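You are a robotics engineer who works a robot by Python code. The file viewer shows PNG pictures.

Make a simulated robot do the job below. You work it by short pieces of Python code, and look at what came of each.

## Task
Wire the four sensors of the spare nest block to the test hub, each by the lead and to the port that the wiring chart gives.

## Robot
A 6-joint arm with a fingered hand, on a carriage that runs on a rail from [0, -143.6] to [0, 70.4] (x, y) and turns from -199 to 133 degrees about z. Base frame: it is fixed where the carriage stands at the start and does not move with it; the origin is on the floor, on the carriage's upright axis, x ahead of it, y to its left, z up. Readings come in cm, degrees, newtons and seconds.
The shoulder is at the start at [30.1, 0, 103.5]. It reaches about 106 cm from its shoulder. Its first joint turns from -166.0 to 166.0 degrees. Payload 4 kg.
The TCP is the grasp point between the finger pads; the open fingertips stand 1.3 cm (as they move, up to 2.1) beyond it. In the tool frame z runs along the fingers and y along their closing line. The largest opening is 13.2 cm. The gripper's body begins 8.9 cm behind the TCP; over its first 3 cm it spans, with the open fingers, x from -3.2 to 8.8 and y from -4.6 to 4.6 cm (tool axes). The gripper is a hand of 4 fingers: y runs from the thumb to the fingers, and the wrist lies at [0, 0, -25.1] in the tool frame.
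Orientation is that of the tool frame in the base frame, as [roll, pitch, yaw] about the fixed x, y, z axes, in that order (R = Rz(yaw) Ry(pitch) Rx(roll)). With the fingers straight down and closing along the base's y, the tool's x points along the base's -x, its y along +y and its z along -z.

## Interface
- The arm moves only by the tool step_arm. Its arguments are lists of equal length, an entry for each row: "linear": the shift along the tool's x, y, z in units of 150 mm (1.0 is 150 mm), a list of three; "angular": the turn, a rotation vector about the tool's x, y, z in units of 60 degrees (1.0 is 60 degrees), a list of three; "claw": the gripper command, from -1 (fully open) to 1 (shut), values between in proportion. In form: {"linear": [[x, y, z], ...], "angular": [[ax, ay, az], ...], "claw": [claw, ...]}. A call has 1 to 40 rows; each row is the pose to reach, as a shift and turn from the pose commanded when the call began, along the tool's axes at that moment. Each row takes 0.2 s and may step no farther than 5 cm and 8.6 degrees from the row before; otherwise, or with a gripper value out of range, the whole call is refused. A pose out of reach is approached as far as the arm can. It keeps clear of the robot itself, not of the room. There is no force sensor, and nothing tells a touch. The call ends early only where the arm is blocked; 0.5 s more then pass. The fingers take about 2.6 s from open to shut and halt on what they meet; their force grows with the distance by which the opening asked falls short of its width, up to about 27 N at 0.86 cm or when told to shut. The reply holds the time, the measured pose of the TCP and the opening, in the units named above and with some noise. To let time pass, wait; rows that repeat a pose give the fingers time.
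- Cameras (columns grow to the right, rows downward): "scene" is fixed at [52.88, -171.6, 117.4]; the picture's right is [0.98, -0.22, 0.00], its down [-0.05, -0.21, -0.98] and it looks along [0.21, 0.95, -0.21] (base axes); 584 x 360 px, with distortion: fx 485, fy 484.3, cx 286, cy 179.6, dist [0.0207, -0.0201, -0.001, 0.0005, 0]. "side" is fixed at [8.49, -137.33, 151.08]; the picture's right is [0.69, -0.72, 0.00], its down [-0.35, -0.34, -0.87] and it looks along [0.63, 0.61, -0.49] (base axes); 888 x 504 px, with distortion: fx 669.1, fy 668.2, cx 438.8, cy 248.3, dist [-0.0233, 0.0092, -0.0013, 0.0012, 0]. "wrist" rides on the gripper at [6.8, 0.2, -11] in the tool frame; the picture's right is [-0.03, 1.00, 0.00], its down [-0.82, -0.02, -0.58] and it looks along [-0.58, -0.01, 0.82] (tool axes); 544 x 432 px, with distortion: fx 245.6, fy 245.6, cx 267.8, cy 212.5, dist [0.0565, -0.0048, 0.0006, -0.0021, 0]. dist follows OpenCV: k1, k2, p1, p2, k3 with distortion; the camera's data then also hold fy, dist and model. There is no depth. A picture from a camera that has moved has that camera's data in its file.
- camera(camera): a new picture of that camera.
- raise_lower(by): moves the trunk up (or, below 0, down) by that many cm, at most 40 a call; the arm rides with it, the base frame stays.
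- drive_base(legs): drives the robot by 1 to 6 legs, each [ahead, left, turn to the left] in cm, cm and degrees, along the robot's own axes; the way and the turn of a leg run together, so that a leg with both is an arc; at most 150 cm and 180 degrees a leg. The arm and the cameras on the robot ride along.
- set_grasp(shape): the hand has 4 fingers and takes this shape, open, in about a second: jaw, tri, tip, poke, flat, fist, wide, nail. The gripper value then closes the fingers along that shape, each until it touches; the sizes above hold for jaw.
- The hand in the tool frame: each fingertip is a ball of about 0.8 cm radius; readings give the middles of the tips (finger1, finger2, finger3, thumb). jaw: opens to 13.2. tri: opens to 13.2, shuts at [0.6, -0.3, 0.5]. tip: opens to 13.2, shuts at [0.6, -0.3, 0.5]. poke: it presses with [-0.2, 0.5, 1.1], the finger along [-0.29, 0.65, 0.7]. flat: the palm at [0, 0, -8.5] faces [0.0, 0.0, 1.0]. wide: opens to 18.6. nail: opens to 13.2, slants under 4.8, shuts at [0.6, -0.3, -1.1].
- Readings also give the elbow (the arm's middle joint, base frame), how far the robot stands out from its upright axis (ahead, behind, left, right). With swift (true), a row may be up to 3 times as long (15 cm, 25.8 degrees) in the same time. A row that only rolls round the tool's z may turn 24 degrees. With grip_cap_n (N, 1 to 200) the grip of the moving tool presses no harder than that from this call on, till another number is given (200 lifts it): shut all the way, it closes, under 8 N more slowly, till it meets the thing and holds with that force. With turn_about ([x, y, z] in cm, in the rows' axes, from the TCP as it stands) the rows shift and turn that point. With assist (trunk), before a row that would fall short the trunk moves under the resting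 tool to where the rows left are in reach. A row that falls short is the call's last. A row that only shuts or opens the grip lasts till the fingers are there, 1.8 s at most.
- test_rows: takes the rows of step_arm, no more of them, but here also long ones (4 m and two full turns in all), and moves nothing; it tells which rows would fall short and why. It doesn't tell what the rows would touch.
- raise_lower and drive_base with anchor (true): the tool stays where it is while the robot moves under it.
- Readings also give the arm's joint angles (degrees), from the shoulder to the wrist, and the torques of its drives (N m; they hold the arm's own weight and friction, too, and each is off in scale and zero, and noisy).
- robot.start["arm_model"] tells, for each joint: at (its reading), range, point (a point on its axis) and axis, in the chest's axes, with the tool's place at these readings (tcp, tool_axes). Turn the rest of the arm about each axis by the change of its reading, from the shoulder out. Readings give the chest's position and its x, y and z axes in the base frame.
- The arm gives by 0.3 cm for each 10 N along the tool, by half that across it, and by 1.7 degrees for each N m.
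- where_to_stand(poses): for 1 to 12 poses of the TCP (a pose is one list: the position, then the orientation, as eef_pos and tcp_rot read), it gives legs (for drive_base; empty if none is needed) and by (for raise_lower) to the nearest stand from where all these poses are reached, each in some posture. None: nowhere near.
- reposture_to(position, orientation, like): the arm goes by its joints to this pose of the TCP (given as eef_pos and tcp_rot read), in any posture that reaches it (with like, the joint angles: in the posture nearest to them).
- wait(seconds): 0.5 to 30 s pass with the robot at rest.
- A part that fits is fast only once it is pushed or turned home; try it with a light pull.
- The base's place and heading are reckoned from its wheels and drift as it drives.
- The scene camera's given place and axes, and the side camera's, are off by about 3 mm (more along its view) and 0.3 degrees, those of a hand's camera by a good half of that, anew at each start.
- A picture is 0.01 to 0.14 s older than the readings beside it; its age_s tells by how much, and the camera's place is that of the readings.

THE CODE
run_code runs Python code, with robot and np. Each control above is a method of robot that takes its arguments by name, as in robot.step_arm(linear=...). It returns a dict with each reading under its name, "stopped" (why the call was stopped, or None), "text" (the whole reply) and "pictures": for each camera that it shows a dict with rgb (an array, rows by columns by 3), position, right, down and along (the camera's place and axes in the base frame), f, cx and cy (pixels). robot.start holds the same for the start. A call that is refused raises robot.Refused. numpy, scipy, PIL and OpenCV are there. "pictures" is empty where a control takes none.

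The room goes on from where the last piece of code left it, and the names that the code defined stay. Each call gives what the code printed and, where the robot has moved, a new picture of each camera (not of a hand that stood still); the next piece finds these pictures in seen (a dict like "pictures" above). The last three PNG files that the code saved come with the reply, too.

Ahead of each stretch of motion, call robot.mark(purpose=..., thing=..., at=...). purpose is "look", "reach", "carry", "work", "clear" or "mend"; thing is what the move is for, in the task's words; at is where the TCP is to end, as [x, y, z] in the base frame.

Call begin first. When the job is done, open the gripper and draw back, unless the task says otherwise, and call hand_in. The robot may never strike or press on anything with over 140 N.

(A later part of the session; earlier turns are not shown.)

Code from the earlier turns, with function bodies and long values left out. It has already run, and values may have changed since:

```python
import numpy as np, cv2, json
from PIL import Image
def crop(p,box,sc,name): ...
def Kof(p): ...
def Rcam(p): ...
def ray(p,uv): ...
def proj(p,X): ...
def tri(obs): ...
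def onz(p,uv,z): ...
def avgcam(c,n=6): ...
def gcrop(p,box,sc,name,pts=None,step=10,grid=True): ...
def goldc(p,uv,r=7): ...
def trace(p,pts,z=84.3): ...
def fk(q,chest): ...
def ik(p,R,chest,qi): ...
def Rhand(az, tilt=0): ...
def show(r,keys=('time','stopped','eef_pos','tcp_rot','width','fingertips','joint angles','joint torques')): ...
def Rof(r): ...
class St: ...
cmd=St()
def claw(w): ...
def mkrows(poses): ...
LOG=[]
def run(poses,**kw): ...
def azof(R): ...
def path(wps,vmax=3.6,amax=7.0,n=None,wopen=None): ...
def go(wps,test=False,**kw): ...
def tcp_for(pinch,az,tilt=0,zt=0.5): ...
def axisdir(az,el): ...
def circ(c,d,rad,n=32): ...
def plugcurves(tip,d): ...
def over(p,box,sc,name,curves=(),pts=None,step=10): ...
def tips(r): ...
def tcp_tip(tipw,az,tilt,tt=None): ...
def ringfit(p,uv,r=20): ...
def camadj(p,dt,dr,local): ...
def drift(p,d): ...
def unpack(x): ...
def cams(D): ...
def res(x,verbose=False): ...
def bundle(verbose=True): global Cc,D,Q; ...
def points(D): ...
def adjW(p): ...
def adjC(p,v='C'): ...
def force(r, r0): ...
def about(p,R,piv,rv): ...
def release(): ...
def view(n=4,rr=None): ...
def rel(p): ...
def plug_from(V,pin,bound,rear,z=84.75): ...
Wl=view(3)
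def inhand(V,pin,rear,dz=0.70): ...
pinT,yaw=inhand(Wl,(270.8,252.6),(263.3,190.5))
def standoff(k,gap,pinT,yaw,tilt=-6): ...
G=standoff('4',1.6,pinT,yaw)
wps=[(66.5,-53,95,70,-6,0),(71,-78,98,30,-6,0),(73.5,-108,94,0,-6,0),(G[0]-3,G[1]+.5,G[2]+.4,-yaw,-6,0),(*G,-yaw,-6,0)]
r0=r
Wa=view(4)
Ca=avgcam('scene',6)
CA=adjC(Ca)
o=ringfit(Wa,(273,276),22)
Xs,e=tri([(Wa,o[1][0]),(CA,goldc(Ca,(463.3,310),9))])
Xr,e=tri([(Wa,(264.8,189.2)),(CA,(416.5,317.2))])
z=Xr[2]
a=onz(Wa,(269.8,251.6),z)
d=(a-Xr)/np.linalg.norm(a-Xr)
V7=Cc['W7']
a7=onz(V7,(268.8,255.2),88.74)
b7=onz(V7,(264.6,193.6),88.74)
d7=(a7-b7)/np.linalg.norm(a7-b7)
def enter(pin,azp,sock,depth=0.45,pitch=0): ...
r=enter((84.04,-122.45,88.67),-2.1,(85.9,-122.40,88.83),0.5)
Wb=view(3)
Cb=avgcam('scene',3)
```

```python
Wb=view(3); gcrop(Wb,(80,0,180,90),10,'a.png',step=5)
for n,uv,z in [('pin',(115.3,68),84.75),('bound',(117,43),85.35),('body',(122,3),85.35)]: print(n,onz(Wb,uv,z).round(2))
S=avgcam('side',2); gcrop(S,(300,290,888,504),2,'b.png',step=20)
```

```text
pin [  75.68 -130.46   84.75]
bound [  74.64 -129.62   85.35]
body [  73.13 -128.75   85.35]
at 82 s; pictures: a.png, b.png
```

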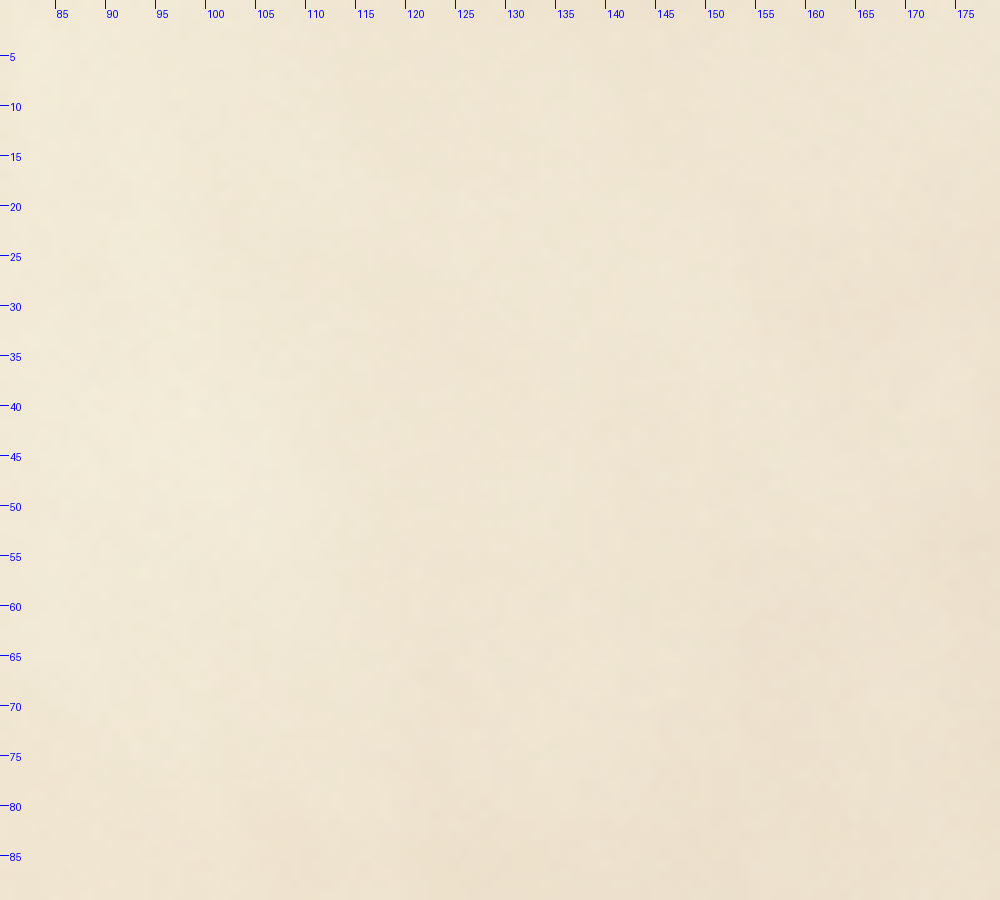

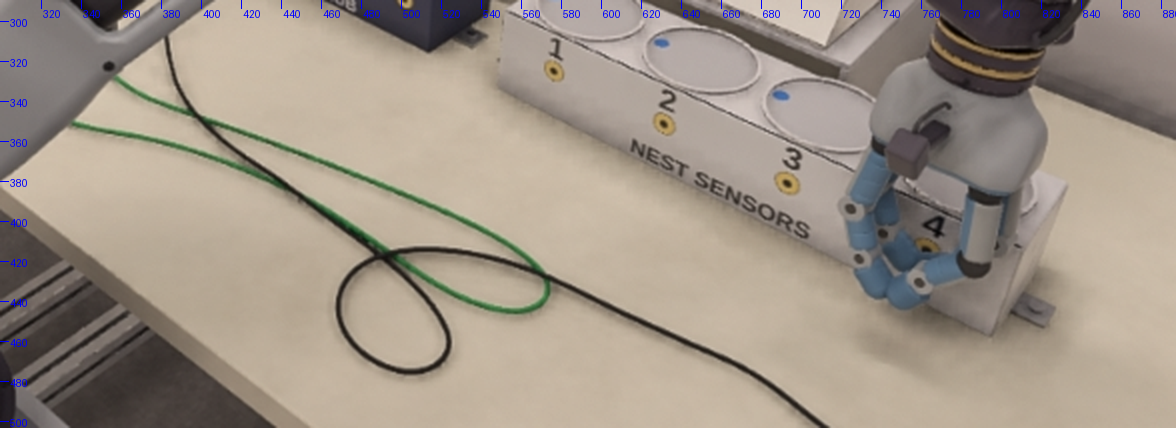

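```python
Wb=view(1); C=avgcam('scene',1); S=avgcam('side',1)
Image.fromarray(Wb['rgb']).save('a.png'); gcrop(C,(170,180,470,360),4,'b.png',step=20); gcrop(S,(560,400,800,504),4,'c.png',step=20)
SA=adjC(S,'S')
for uv in [(575,428),(630,454),(680,478),(712,503)]: print(onz(SA,uv,84.6).round(1))
```

```text
[  70.5 -103.6   84.6]
[  71.5 -111.5   84.6]
[  72.3 -118.2   84.6]
[  71.4 -122.8   84.6]
at 86 s; pictures: a.png, b.png, c.png
```

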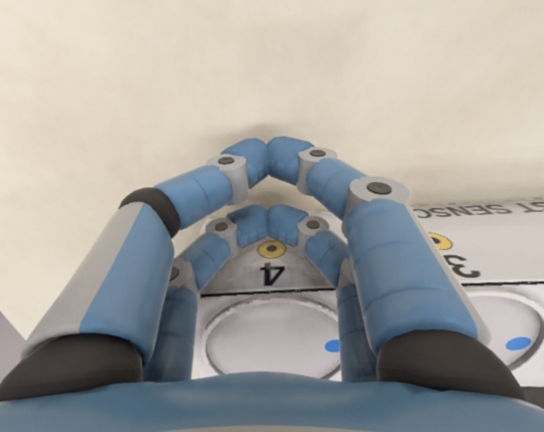

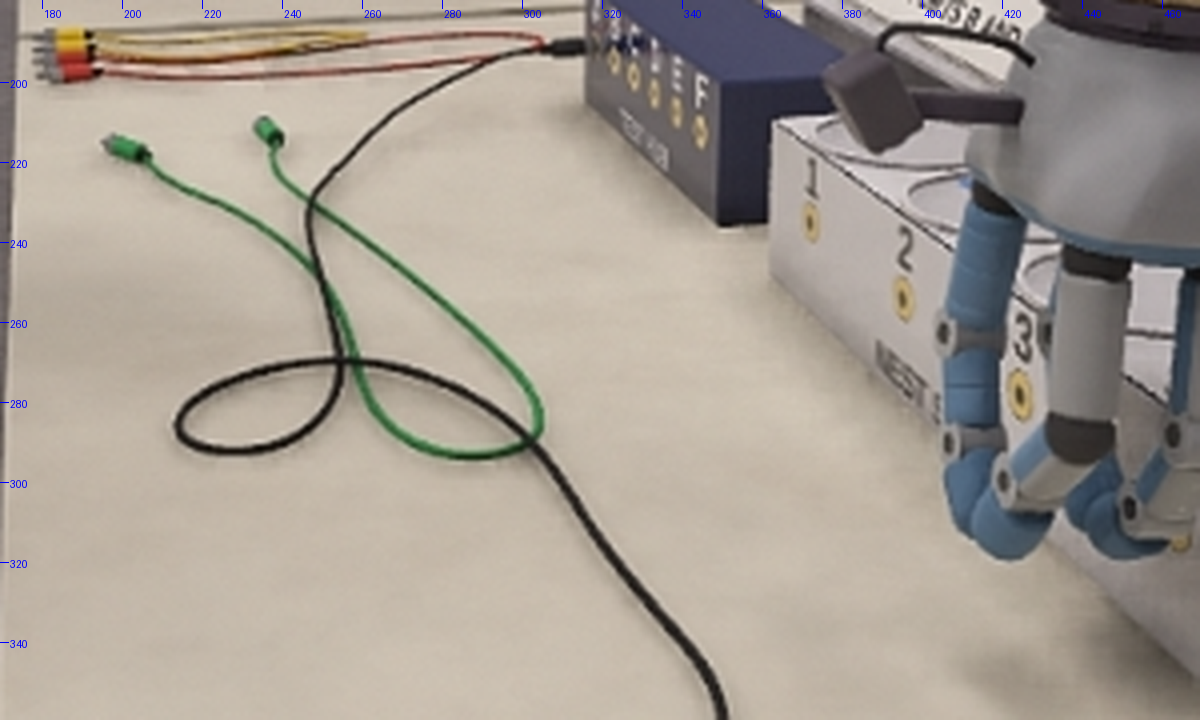

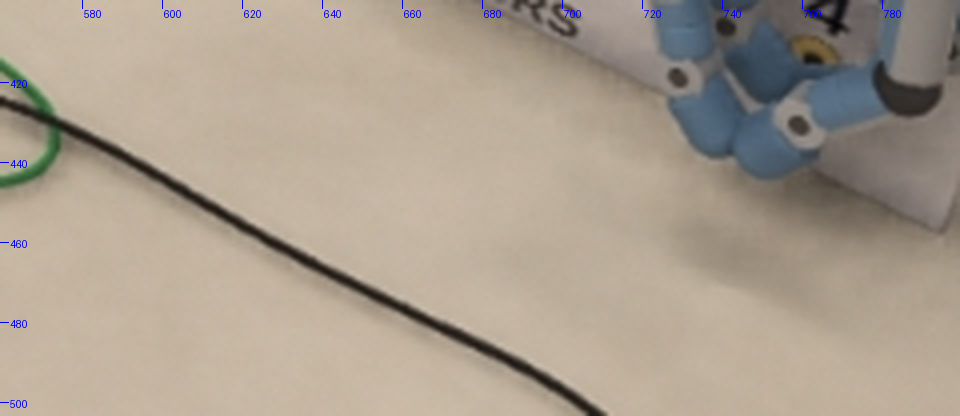

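```python
robot.mark(purpose='mend',thing='black lead, pick up the dropped plug',at=[70.5,-128,85.5])
r=go([(77.5,-123.5,91.5,-20,-6,2.0),(71,-127,92,-65,-6,2.2)]); rH=r
V=view(2); gcrop(V,(120,60,420,330),4,'a.png',step=20)
```

```text
t 88.2 stop None pos [70.94, -126.93, 92.1] err [-0.06  0.07  0.1 ] rot err [-0.3 -0.1  0.2] w 2.1
at 89 s; pictures: scene, wrist, side, a.png
```

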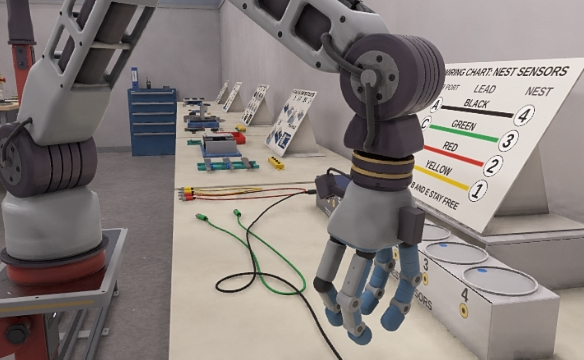

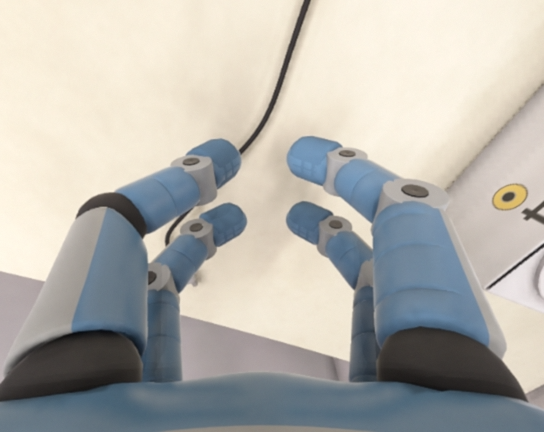

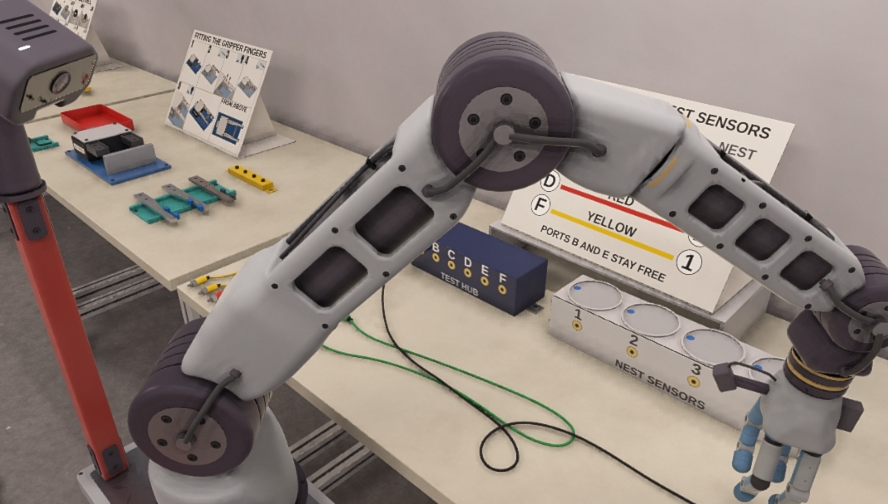

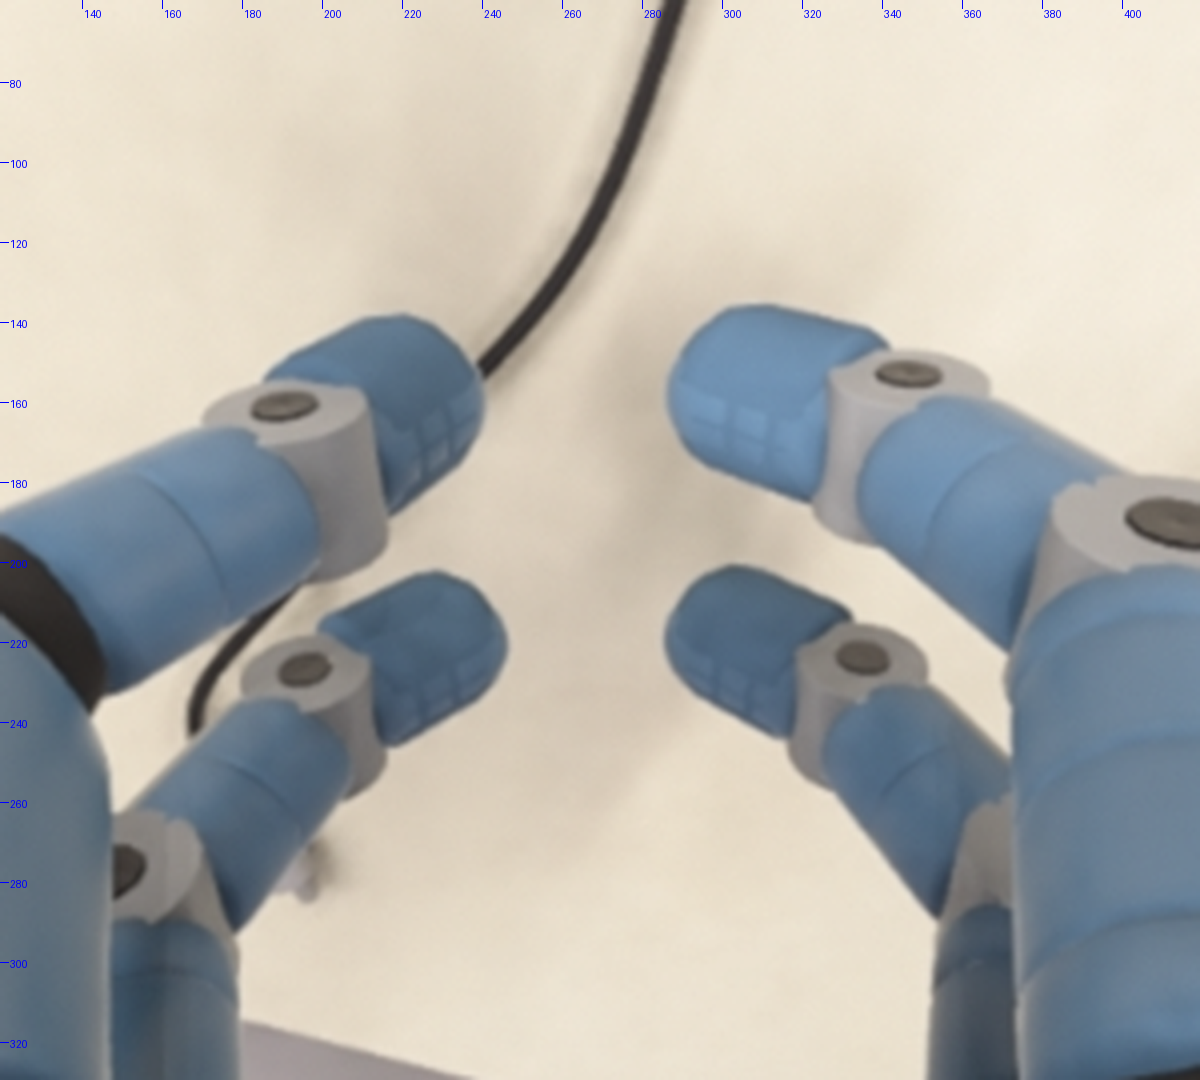

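```python
a=onz(V,(196,282),84.75);b=onz(V,(168,245),84.5);print(a.round(1),b.round(1),onz(V,(180,314),84.1).round(1),onz(V,(350,361),84.1).round(1))
d=(a-b)[:2];az=np.degrees(np.arctan2(d[1],d[0]));pinch=a-2.7*axisdir(az,0);print(az,pinch)
H=tcp_for(pinch,az,-6,.55)
r=go([(H[0],H[1],89.5,az,-6,2.4)]); rH=r
V=view(1); gcrop(V,(170,110,370,310),5,'a.png',step=10)
```

```text
[  69.5 -142.2   84.8] [  65.8 -138.8   84.5] [  69.3 -148.5   84.1] [  92.4 -148.5   84.1]
-42.109220393868 [  67.54473928 -140.38404652   84.75      ]
t 93.1 stop None pos [66.36, -139.08, 89.35] err [ 0.1   0.14 -0.15] rot err [ 0.1 -0.2  0.1] w 2.3
at 93 s; pictures: scene, wrist, side, a.png
```

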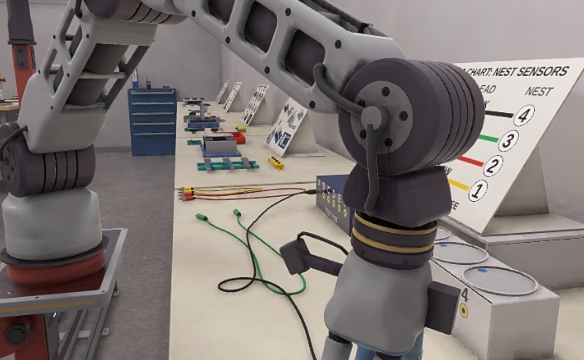

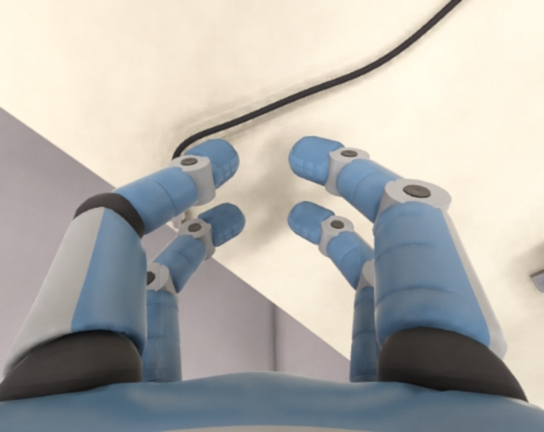

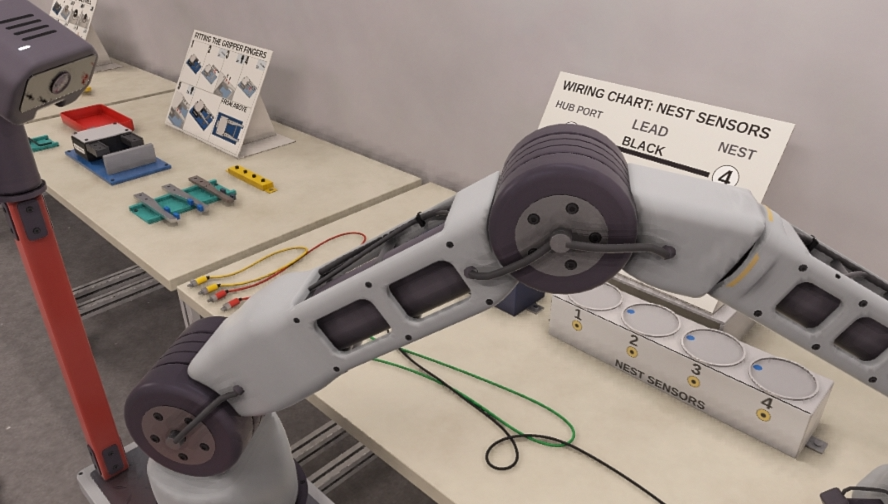

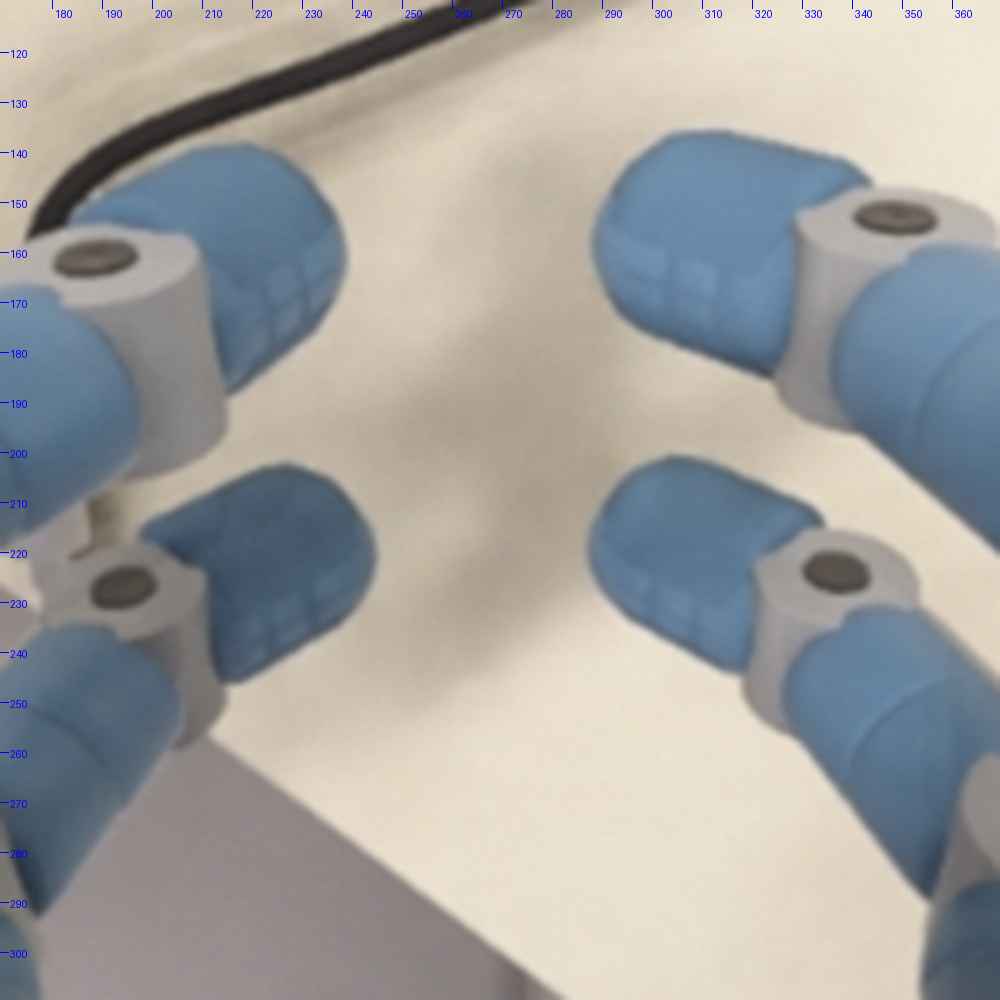

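```python
Vs=[view(1) for i in range(2)]
r=robot.wait(seconds=3); print(r['time'])
V=view(1)
M=Image.new('RGB',(544*3,432))
for i,v in enumerate(Vs+[V]): M.paste(Image.fromarray(v['rgb']),(544*i,0))
M.save('a.png')
```

```text
99.6
at 100 s; pictures: scene, wrist, side, a.png
```

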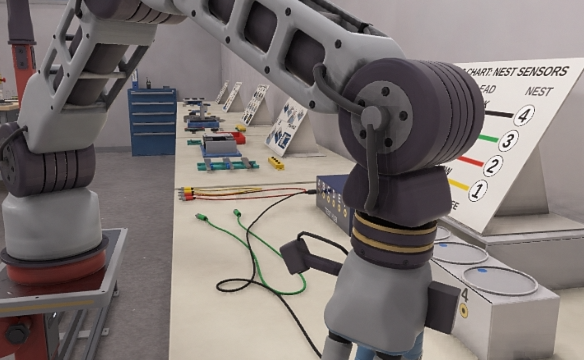

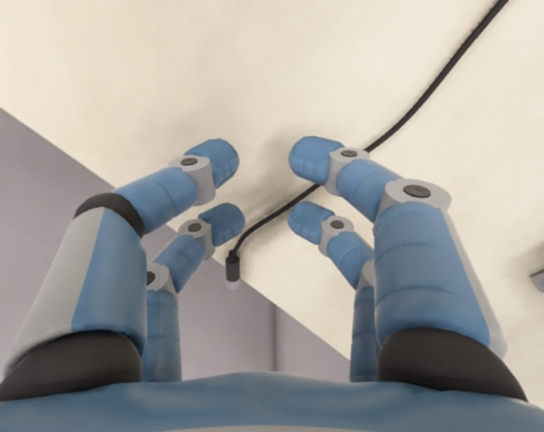

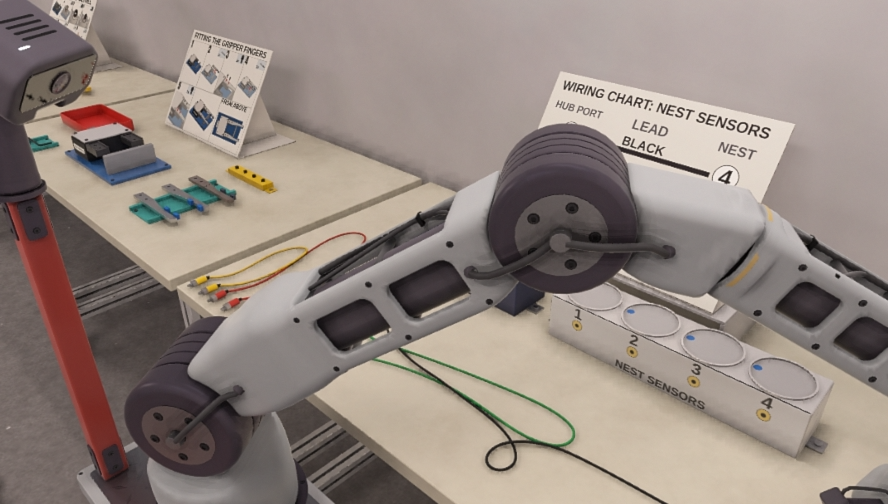

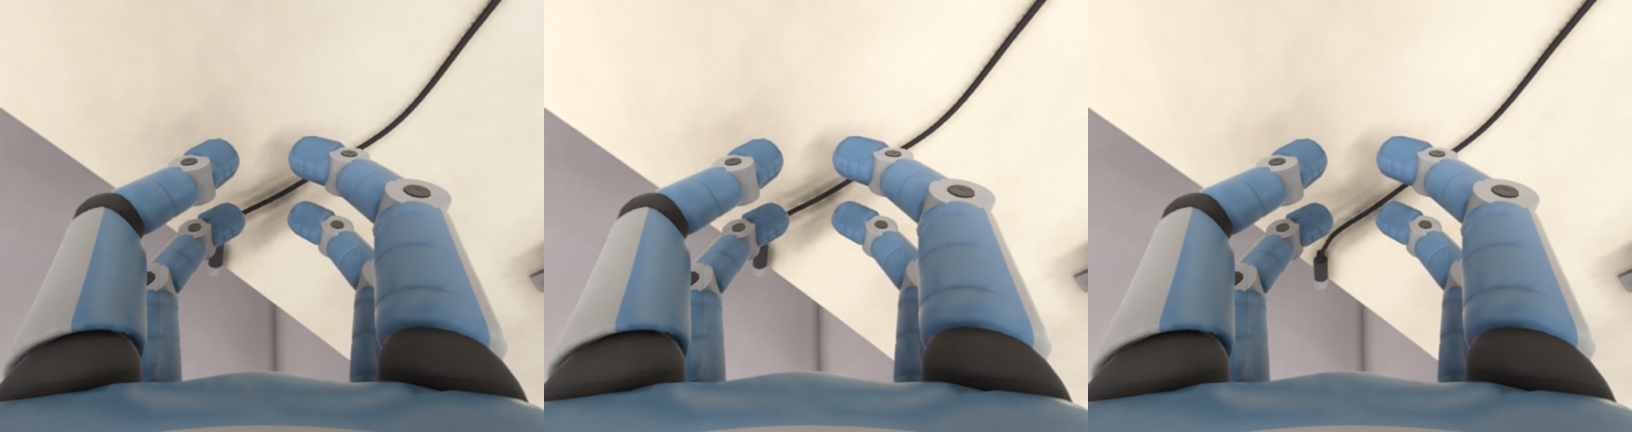

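```python
def findblack(V,win=(212,150,322,330),k=7):
    im=V['rgb'].astype(int); g=im.mean(2); m=((g<88)&((im[...,2]-im[...,0])<14)).astype(np.uint8)
    mm=np.zeros_like(m); mm[win[1]:win[3],win[0]:win[2]]=1
    m=cv2.morphologyEx(m*mm,cv2.MORPH_OPEN,cv2.getStructuringElement(cv2.MORPH_ELLIPSE,(k,k)))
    n,lab,st,ce=cv2.connectedComponentsWithStats(m)
    if n<2: return None
    i=1+np.argmax(st[1:,4]); vv,uu=np.nonzero(lab==i)
    if len(uu)<120: return None
    X=np.array([onz(V,q,84.75) for q in zip(uu[::4],vv[::4])])[:,:2]; c=X.mean(0); w,E=np.linalg.eigh(np.cov((X-c).T)); d=E[:,1]
    if d@axisdir(cmd.az,0)[:2]<0: d=-d
    return np.r_[c,84.75],np.degrees(np.arctan2(d[1],d[0])),len(uu),np.sqrt(w)
f0=findblack(V); Vn=view(1); f1=findblack(Vn); print(f0,f1)
if f1 is not None:
    vel=(f1[0]-f0[0])/3.0; az=float(np.clip(f1[1],-85,-25))
    H=tcp_for(f1[0]+vel*2.5,az,-6,.55)
    r=go([(H[0],H[1],88.6,az,-6,3.0)]); rH=r; t0=r['time']; Va=view(1); fa=findblack(Va,k=9)
    r=robot.wait(seconds=0.5); t1=r['time']; Vb=view(1,rH); fb=findblack(Vb,k=9); print(fa,fb,t1-t0)
    if fa is not None and fb is not None and np.linalg.norm(fb[0]-fa[0])/(t1-t0)<1.6 and abs(fb[1]-az)<25:
        vel=(fb[0]-fa[0])/(t1-t0); az2=fb[1]; T=tcp_for(fb[0]+vel*1.6+0.05*axisdir(az2,0),az2,-6,.55)+[.08,0,0]
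        P_=[(np.r_[(cmd.p[:2]+T[:2])/2,87.6],Rhand((2*az+az2)/3,-6),3.0),(np.r_[T[:2],86.5],Rhand((az+2*az2)/3,-6),3.0),(np.r_[T[:2],85.8],Rhand(az2,-6),3.0),(np.r_[T[:2],85.6],Rhand(az2,-6),2.6),(np.r_[T[:2],85.6],Rhand(az2,-6),0.3)]
        r=run(P_); cmd.az=az2; show(r); print(force(r,rH))
    gcrop(Vb,(190,140,350,300),6,'a.png')
Wg=view(1); gcrop(Wg,(190,140,350,300),6,'b.png')
```

```text
(array([  70.67598573, -147.63061994,   84.75      ]), np.float64(-52.626128124013555), 352, array([0.28811112, 0.95252729])) (array([  70.71687437, -147.59035118,   84.75      ]), np.float64(-46.283648406740106), 357, array([0.30802787, 0.94182764]))
t 100.9 stop None pos [69.46, -146.47, 88.5] err [-0.09 -0.17 -0.1 ] rot err [ 0.3 -0.   0.3] w 2.85
(array([  70.80630634, -147.45815345,   84.75      ]), np.float64(-46.225414436919614), 748, array([0.37962468, 0.85696234])) (array([  70.77802135, -147.47755555,   84.75      ]), np.float64(-44.71983637312037), 649, array([0.3311386 , 0.84556453])) 0.5
t 104.0 stop None pos [69.58, -146.45, 85.67] err [ 0.01 -0.09  0.07] rot err [ 0.1  0.  -0.2] w 0.51
time : 104.0
stopped : None
eef_pos : [69.58, -146.45, 85.67]
tcp_rot : [179.9, -6.1, 135.1]
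width : 0.51
fingertips : [[1.79, 0.71, 0.46], [-1.76, 1.15, 0.52], [-1.82, -1.11, 0.52], [1.75, -0.74, 0.47]]
joint angles : [57.8, 65.8, 0.0, 40.2, -1.3, 79.9, -102.7]
joint torques : [0.16, -23.73, 0.39, -7.22, -0.13, 0.17, 0.01]
[ 0.   0.3 -0.8]
at 104 s; pictures: scene, wrist, side, a.png, b.png
```

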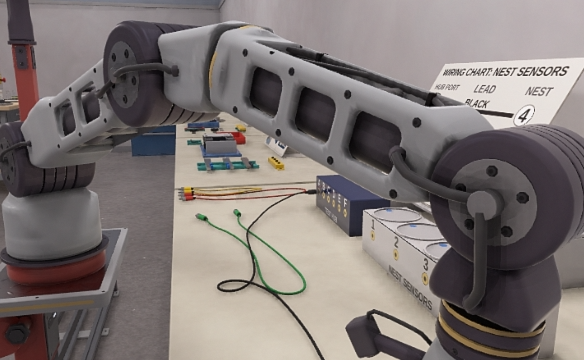

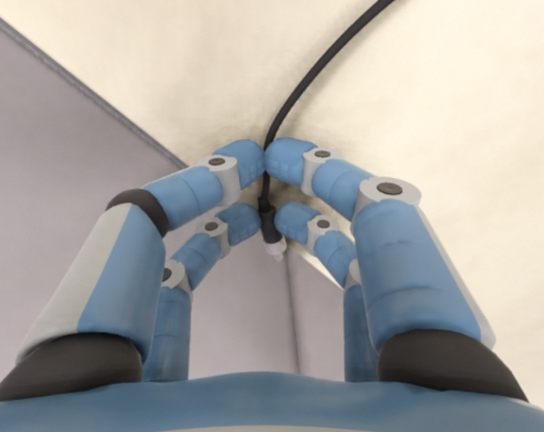

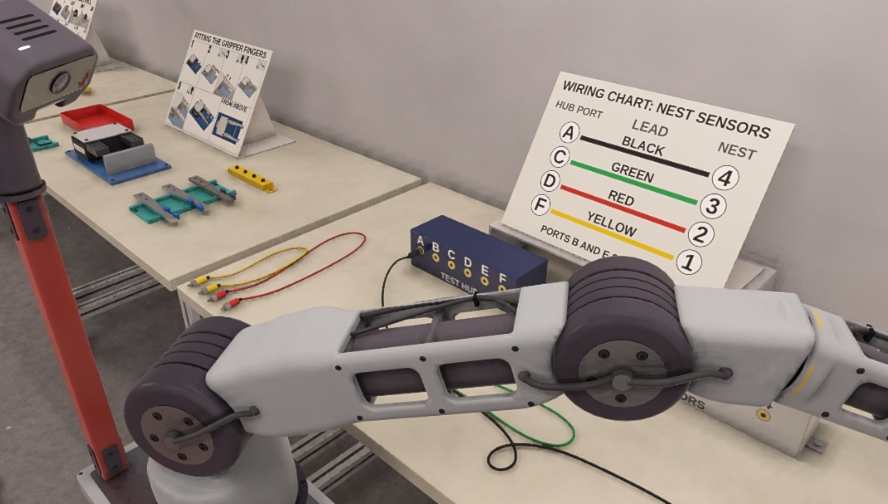

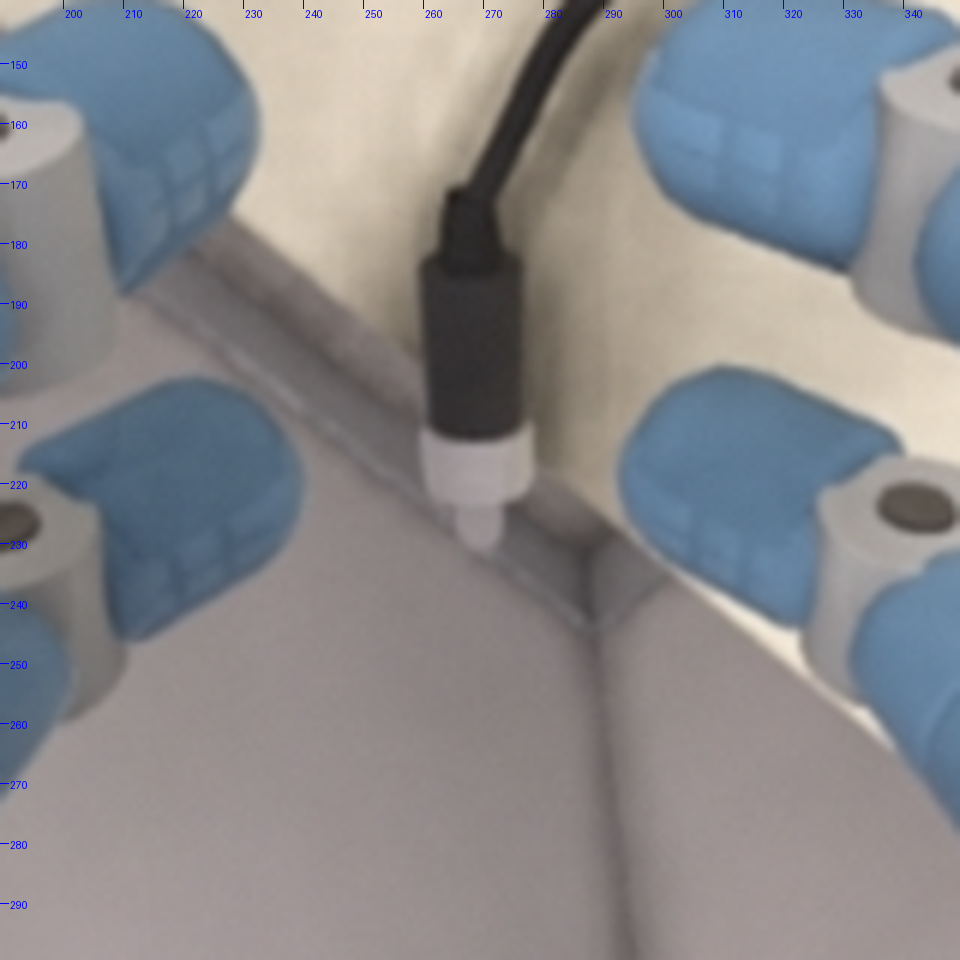

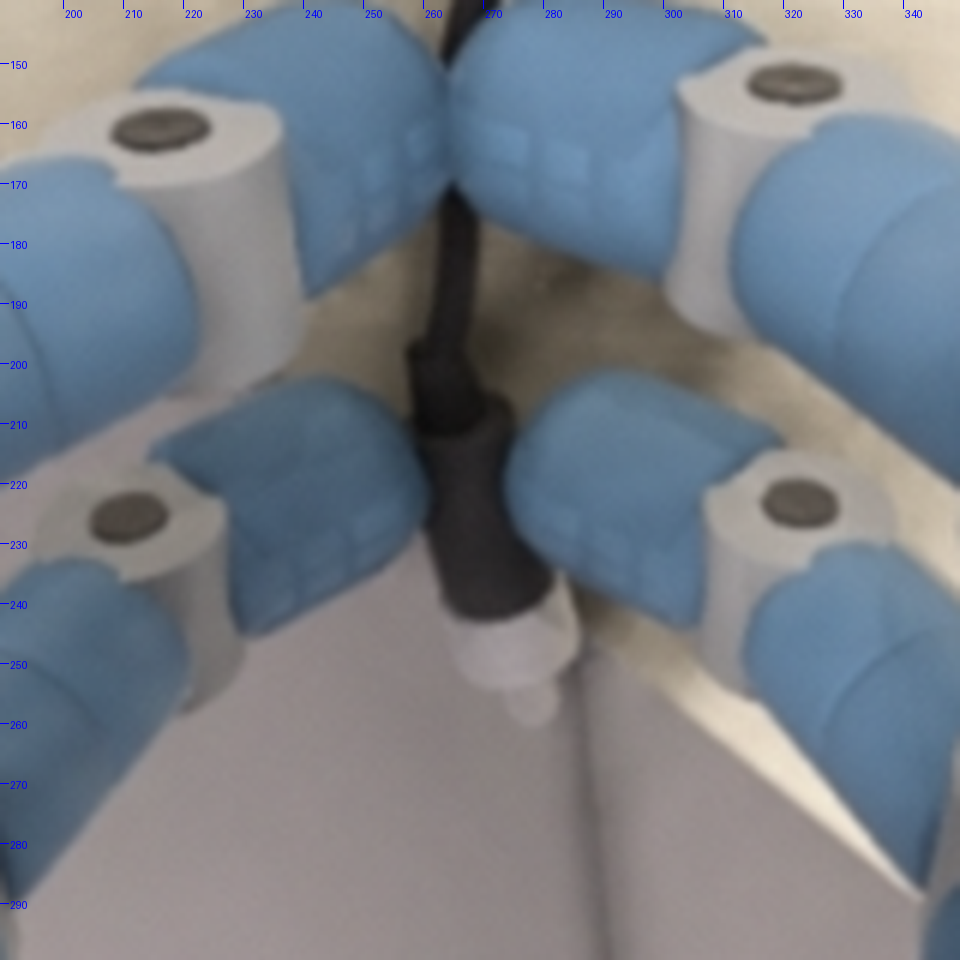

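```python
Wg=view(1); gcrop(Wg,(220,170,320,280),8,'a.png',step=5)
robot.mark(purpose='carry',thing='black lead, second plug to nest sensor 4',at=[81,-122.3,89.5])
r=go([(69.7,-145.6,86.3,cmd.az,-6,0.3),(71.5,-136,88.2,-32,-6,0.3),(75,-124,89.6,-13,-6,0.3)],vmax=2.5); show(r)
Wl=view(3); gcrop(Wl,(220,170,320,280),8,'b.png',step=5)
Ca=avgcam('scene',3); gcrop(Ca,(350,280,480,350),10,'c.png',step=5)
```

```text
t 107.0 stop None pos [74.93, -124.11, 89.58] err [-0.07 -0.11 -0.02] rot err [ 0.1 -0.1 -0.2] w 0.13
time : 107.0
stopped : None
eef_pos : [74.93, -124.11, 89.58]
tcp_rot : [179.9, -5.9, 166.8]
width : 0.13
fingertips : [[1.74, 0.91, 0.49], [-1.81, 1.35, 0.56], [-1.82, -1.06, 0.63], [1.8, -0.77, 0.57]]
joint angles : [41.5, 40.3, 0.0, 85.3, -3.1, 59.7, -116.8]
joint torques : [0.03, -18.94, 0.56, -6.54, -0.03, 0.18, 0.06]
at 107 s; pictures: scene, wrist, side, a.png, b.png, c.png
```

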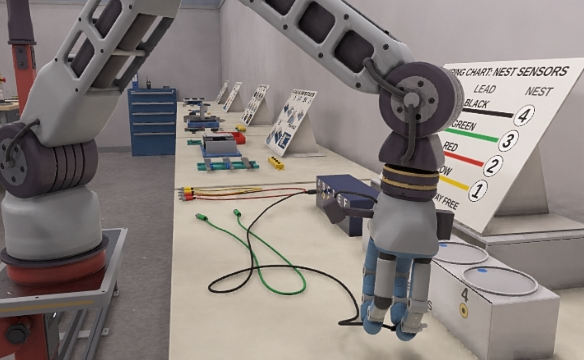

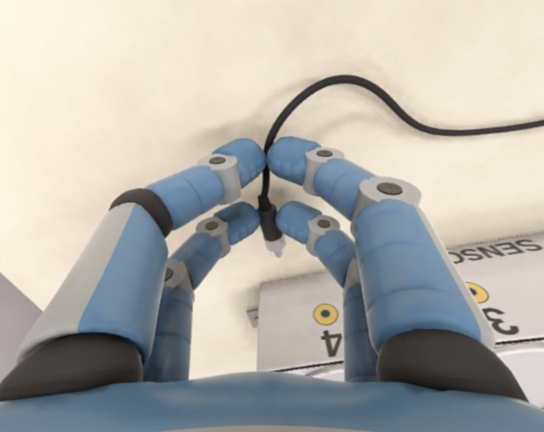

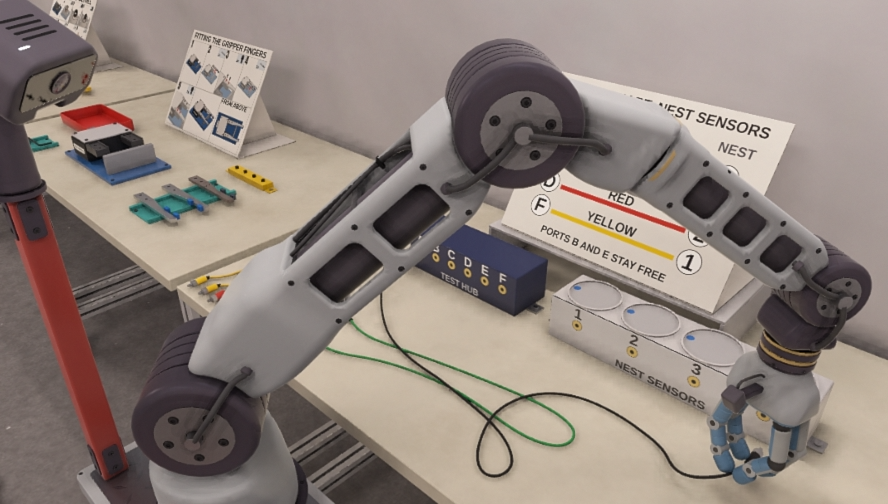

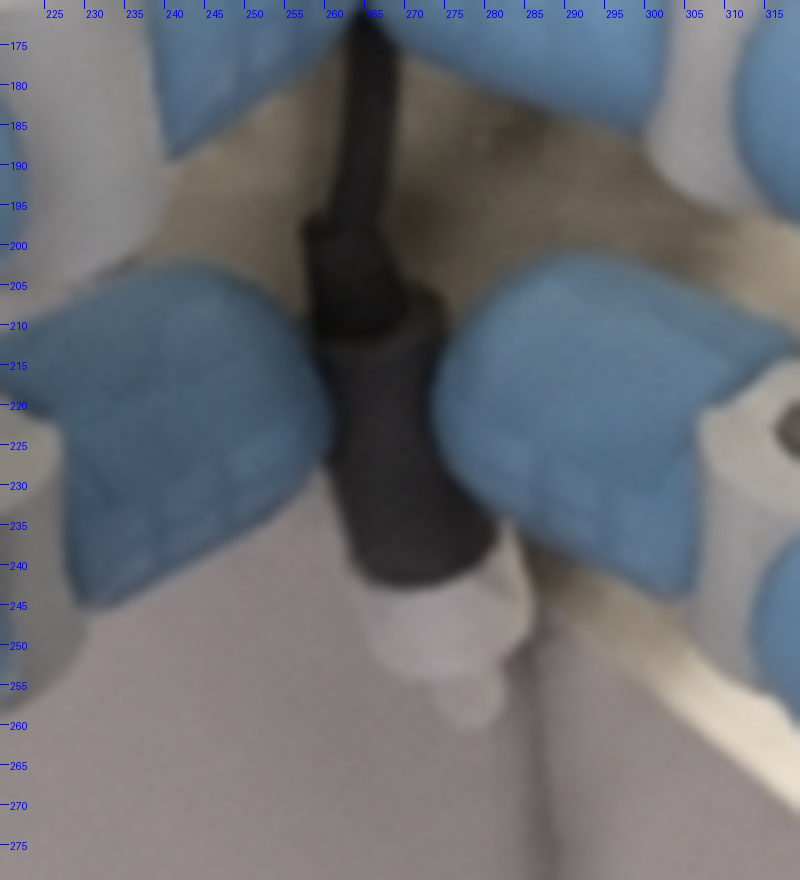

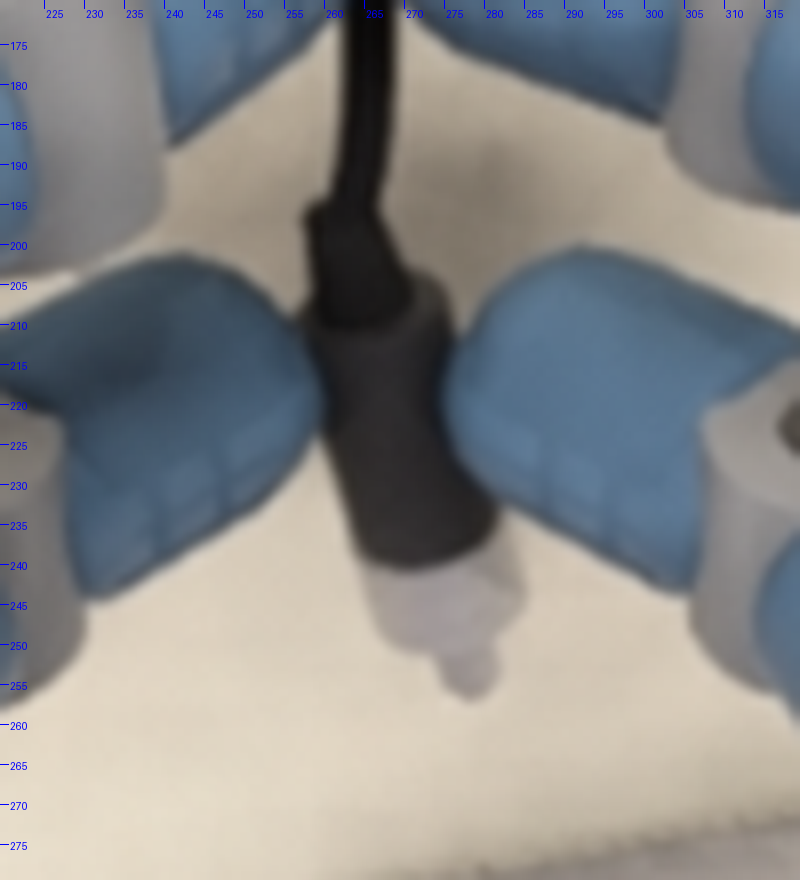

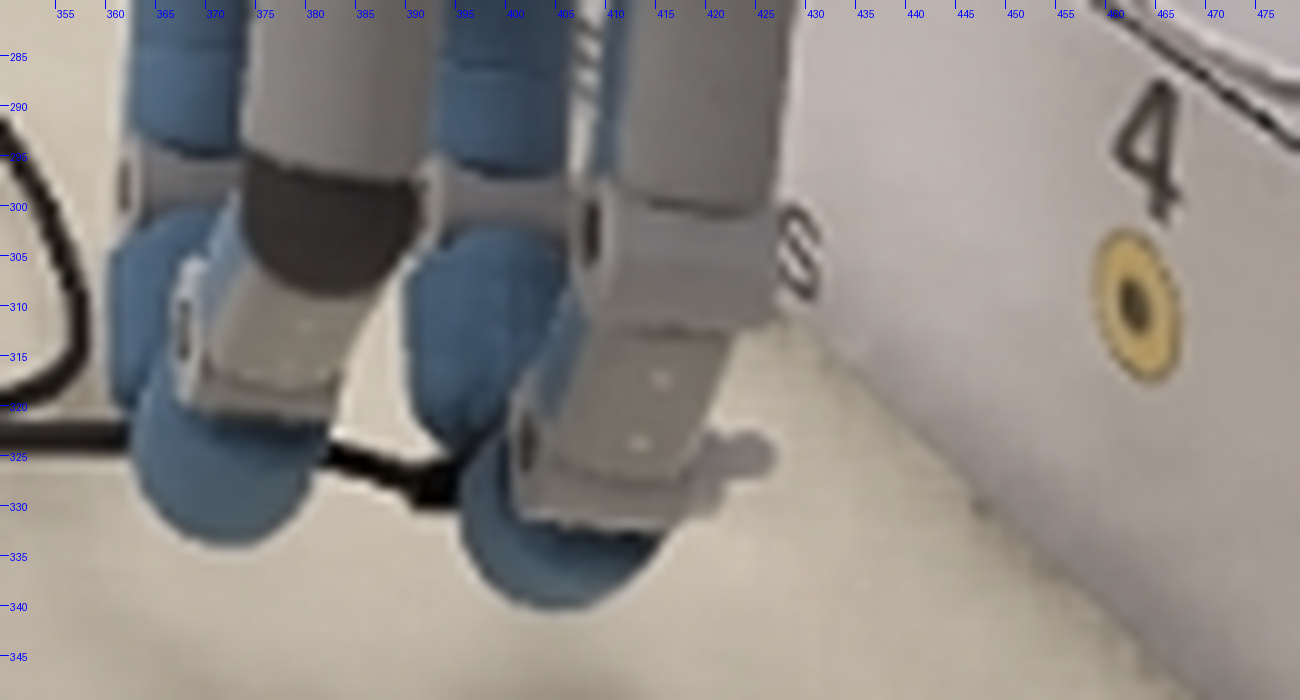

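```python
CA=adjC(Ca); Wl2=view(3); gcrop(Wl2,(220,170,320,280),8,'a.png',step=5)
Xp,e=tri([(Wl,(278.1,253.4)),(CA,(424.8,325.0))]);print('pin',Xp.round(2),e)
Xr,e=tri([(Wl,(261.6,196.0)),(CA,(390.8,328.3))]);print('rear',Xr.round(2),e)
d=Xp-Xr;print(np.linalg.norm(d),np.degrees(np.arctan2(d[1],d[0])),np.degrees(np.arcsin(d[2]/np.linalg.norm(d))))
o=ringfit(Wl,(325,314),18);Xs,e=tri([(Wl,o[1][0]),(CA,goldc(Ca,(463.3,310),9))]);print('socket',Xs.round(2),e)
```

```text
pin [  79.65 -124.36   88.62] [array([0. , 0.2]), array([-0.1,  0.1])]
rear [  75.4  -124.31   88.68] [array([0. , 0.5]), array([-0.2,  0.1])]
4.253941977234486 -0.7113315062635649 -0.7413169006311897
socket [  85.93 -122.26   88.75] [array([0.1, 0.5]), array([-0.2,  0.2])]
at 107 s; pictures: a.png
```

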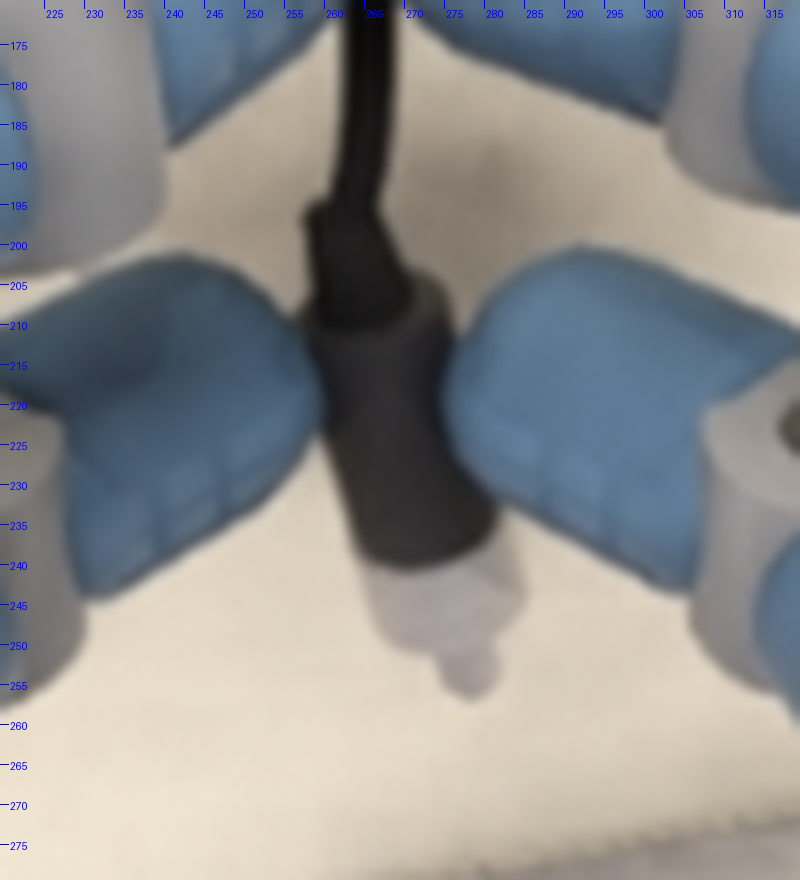

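```python
tgt=np.array([85.9-0.4-0.24,-122.31,88.80]); dlt=tgt-Xp; print(dlt)
G=cmd.p+dlt
r=go([(G[0]-2.5,G[1]-.1,G[2],cmd.az+.5,-6,0.3),(*G,cmd.az+.5,-6,0.3)],vmax=1.6); r0=r
Wa=view(4); gcrop(Wa,(230,180,320,290),9,'a.png',step=5)
Ca=avgcam('scene',6); gcrop(Ca,(420,292,480,332),18,'b.png',step=5)
```

```text
[5.61173913 2.05378553 0.17977833]
t 108.8 stop None pos [80.53, -122.09, 89.84] err [-0.08 -0.14  0.06] rot err [ 0.2 -0.1 -0. ] w 0.1
at 110 s; pictures: scene, wrist, side, a.png, b.png
```

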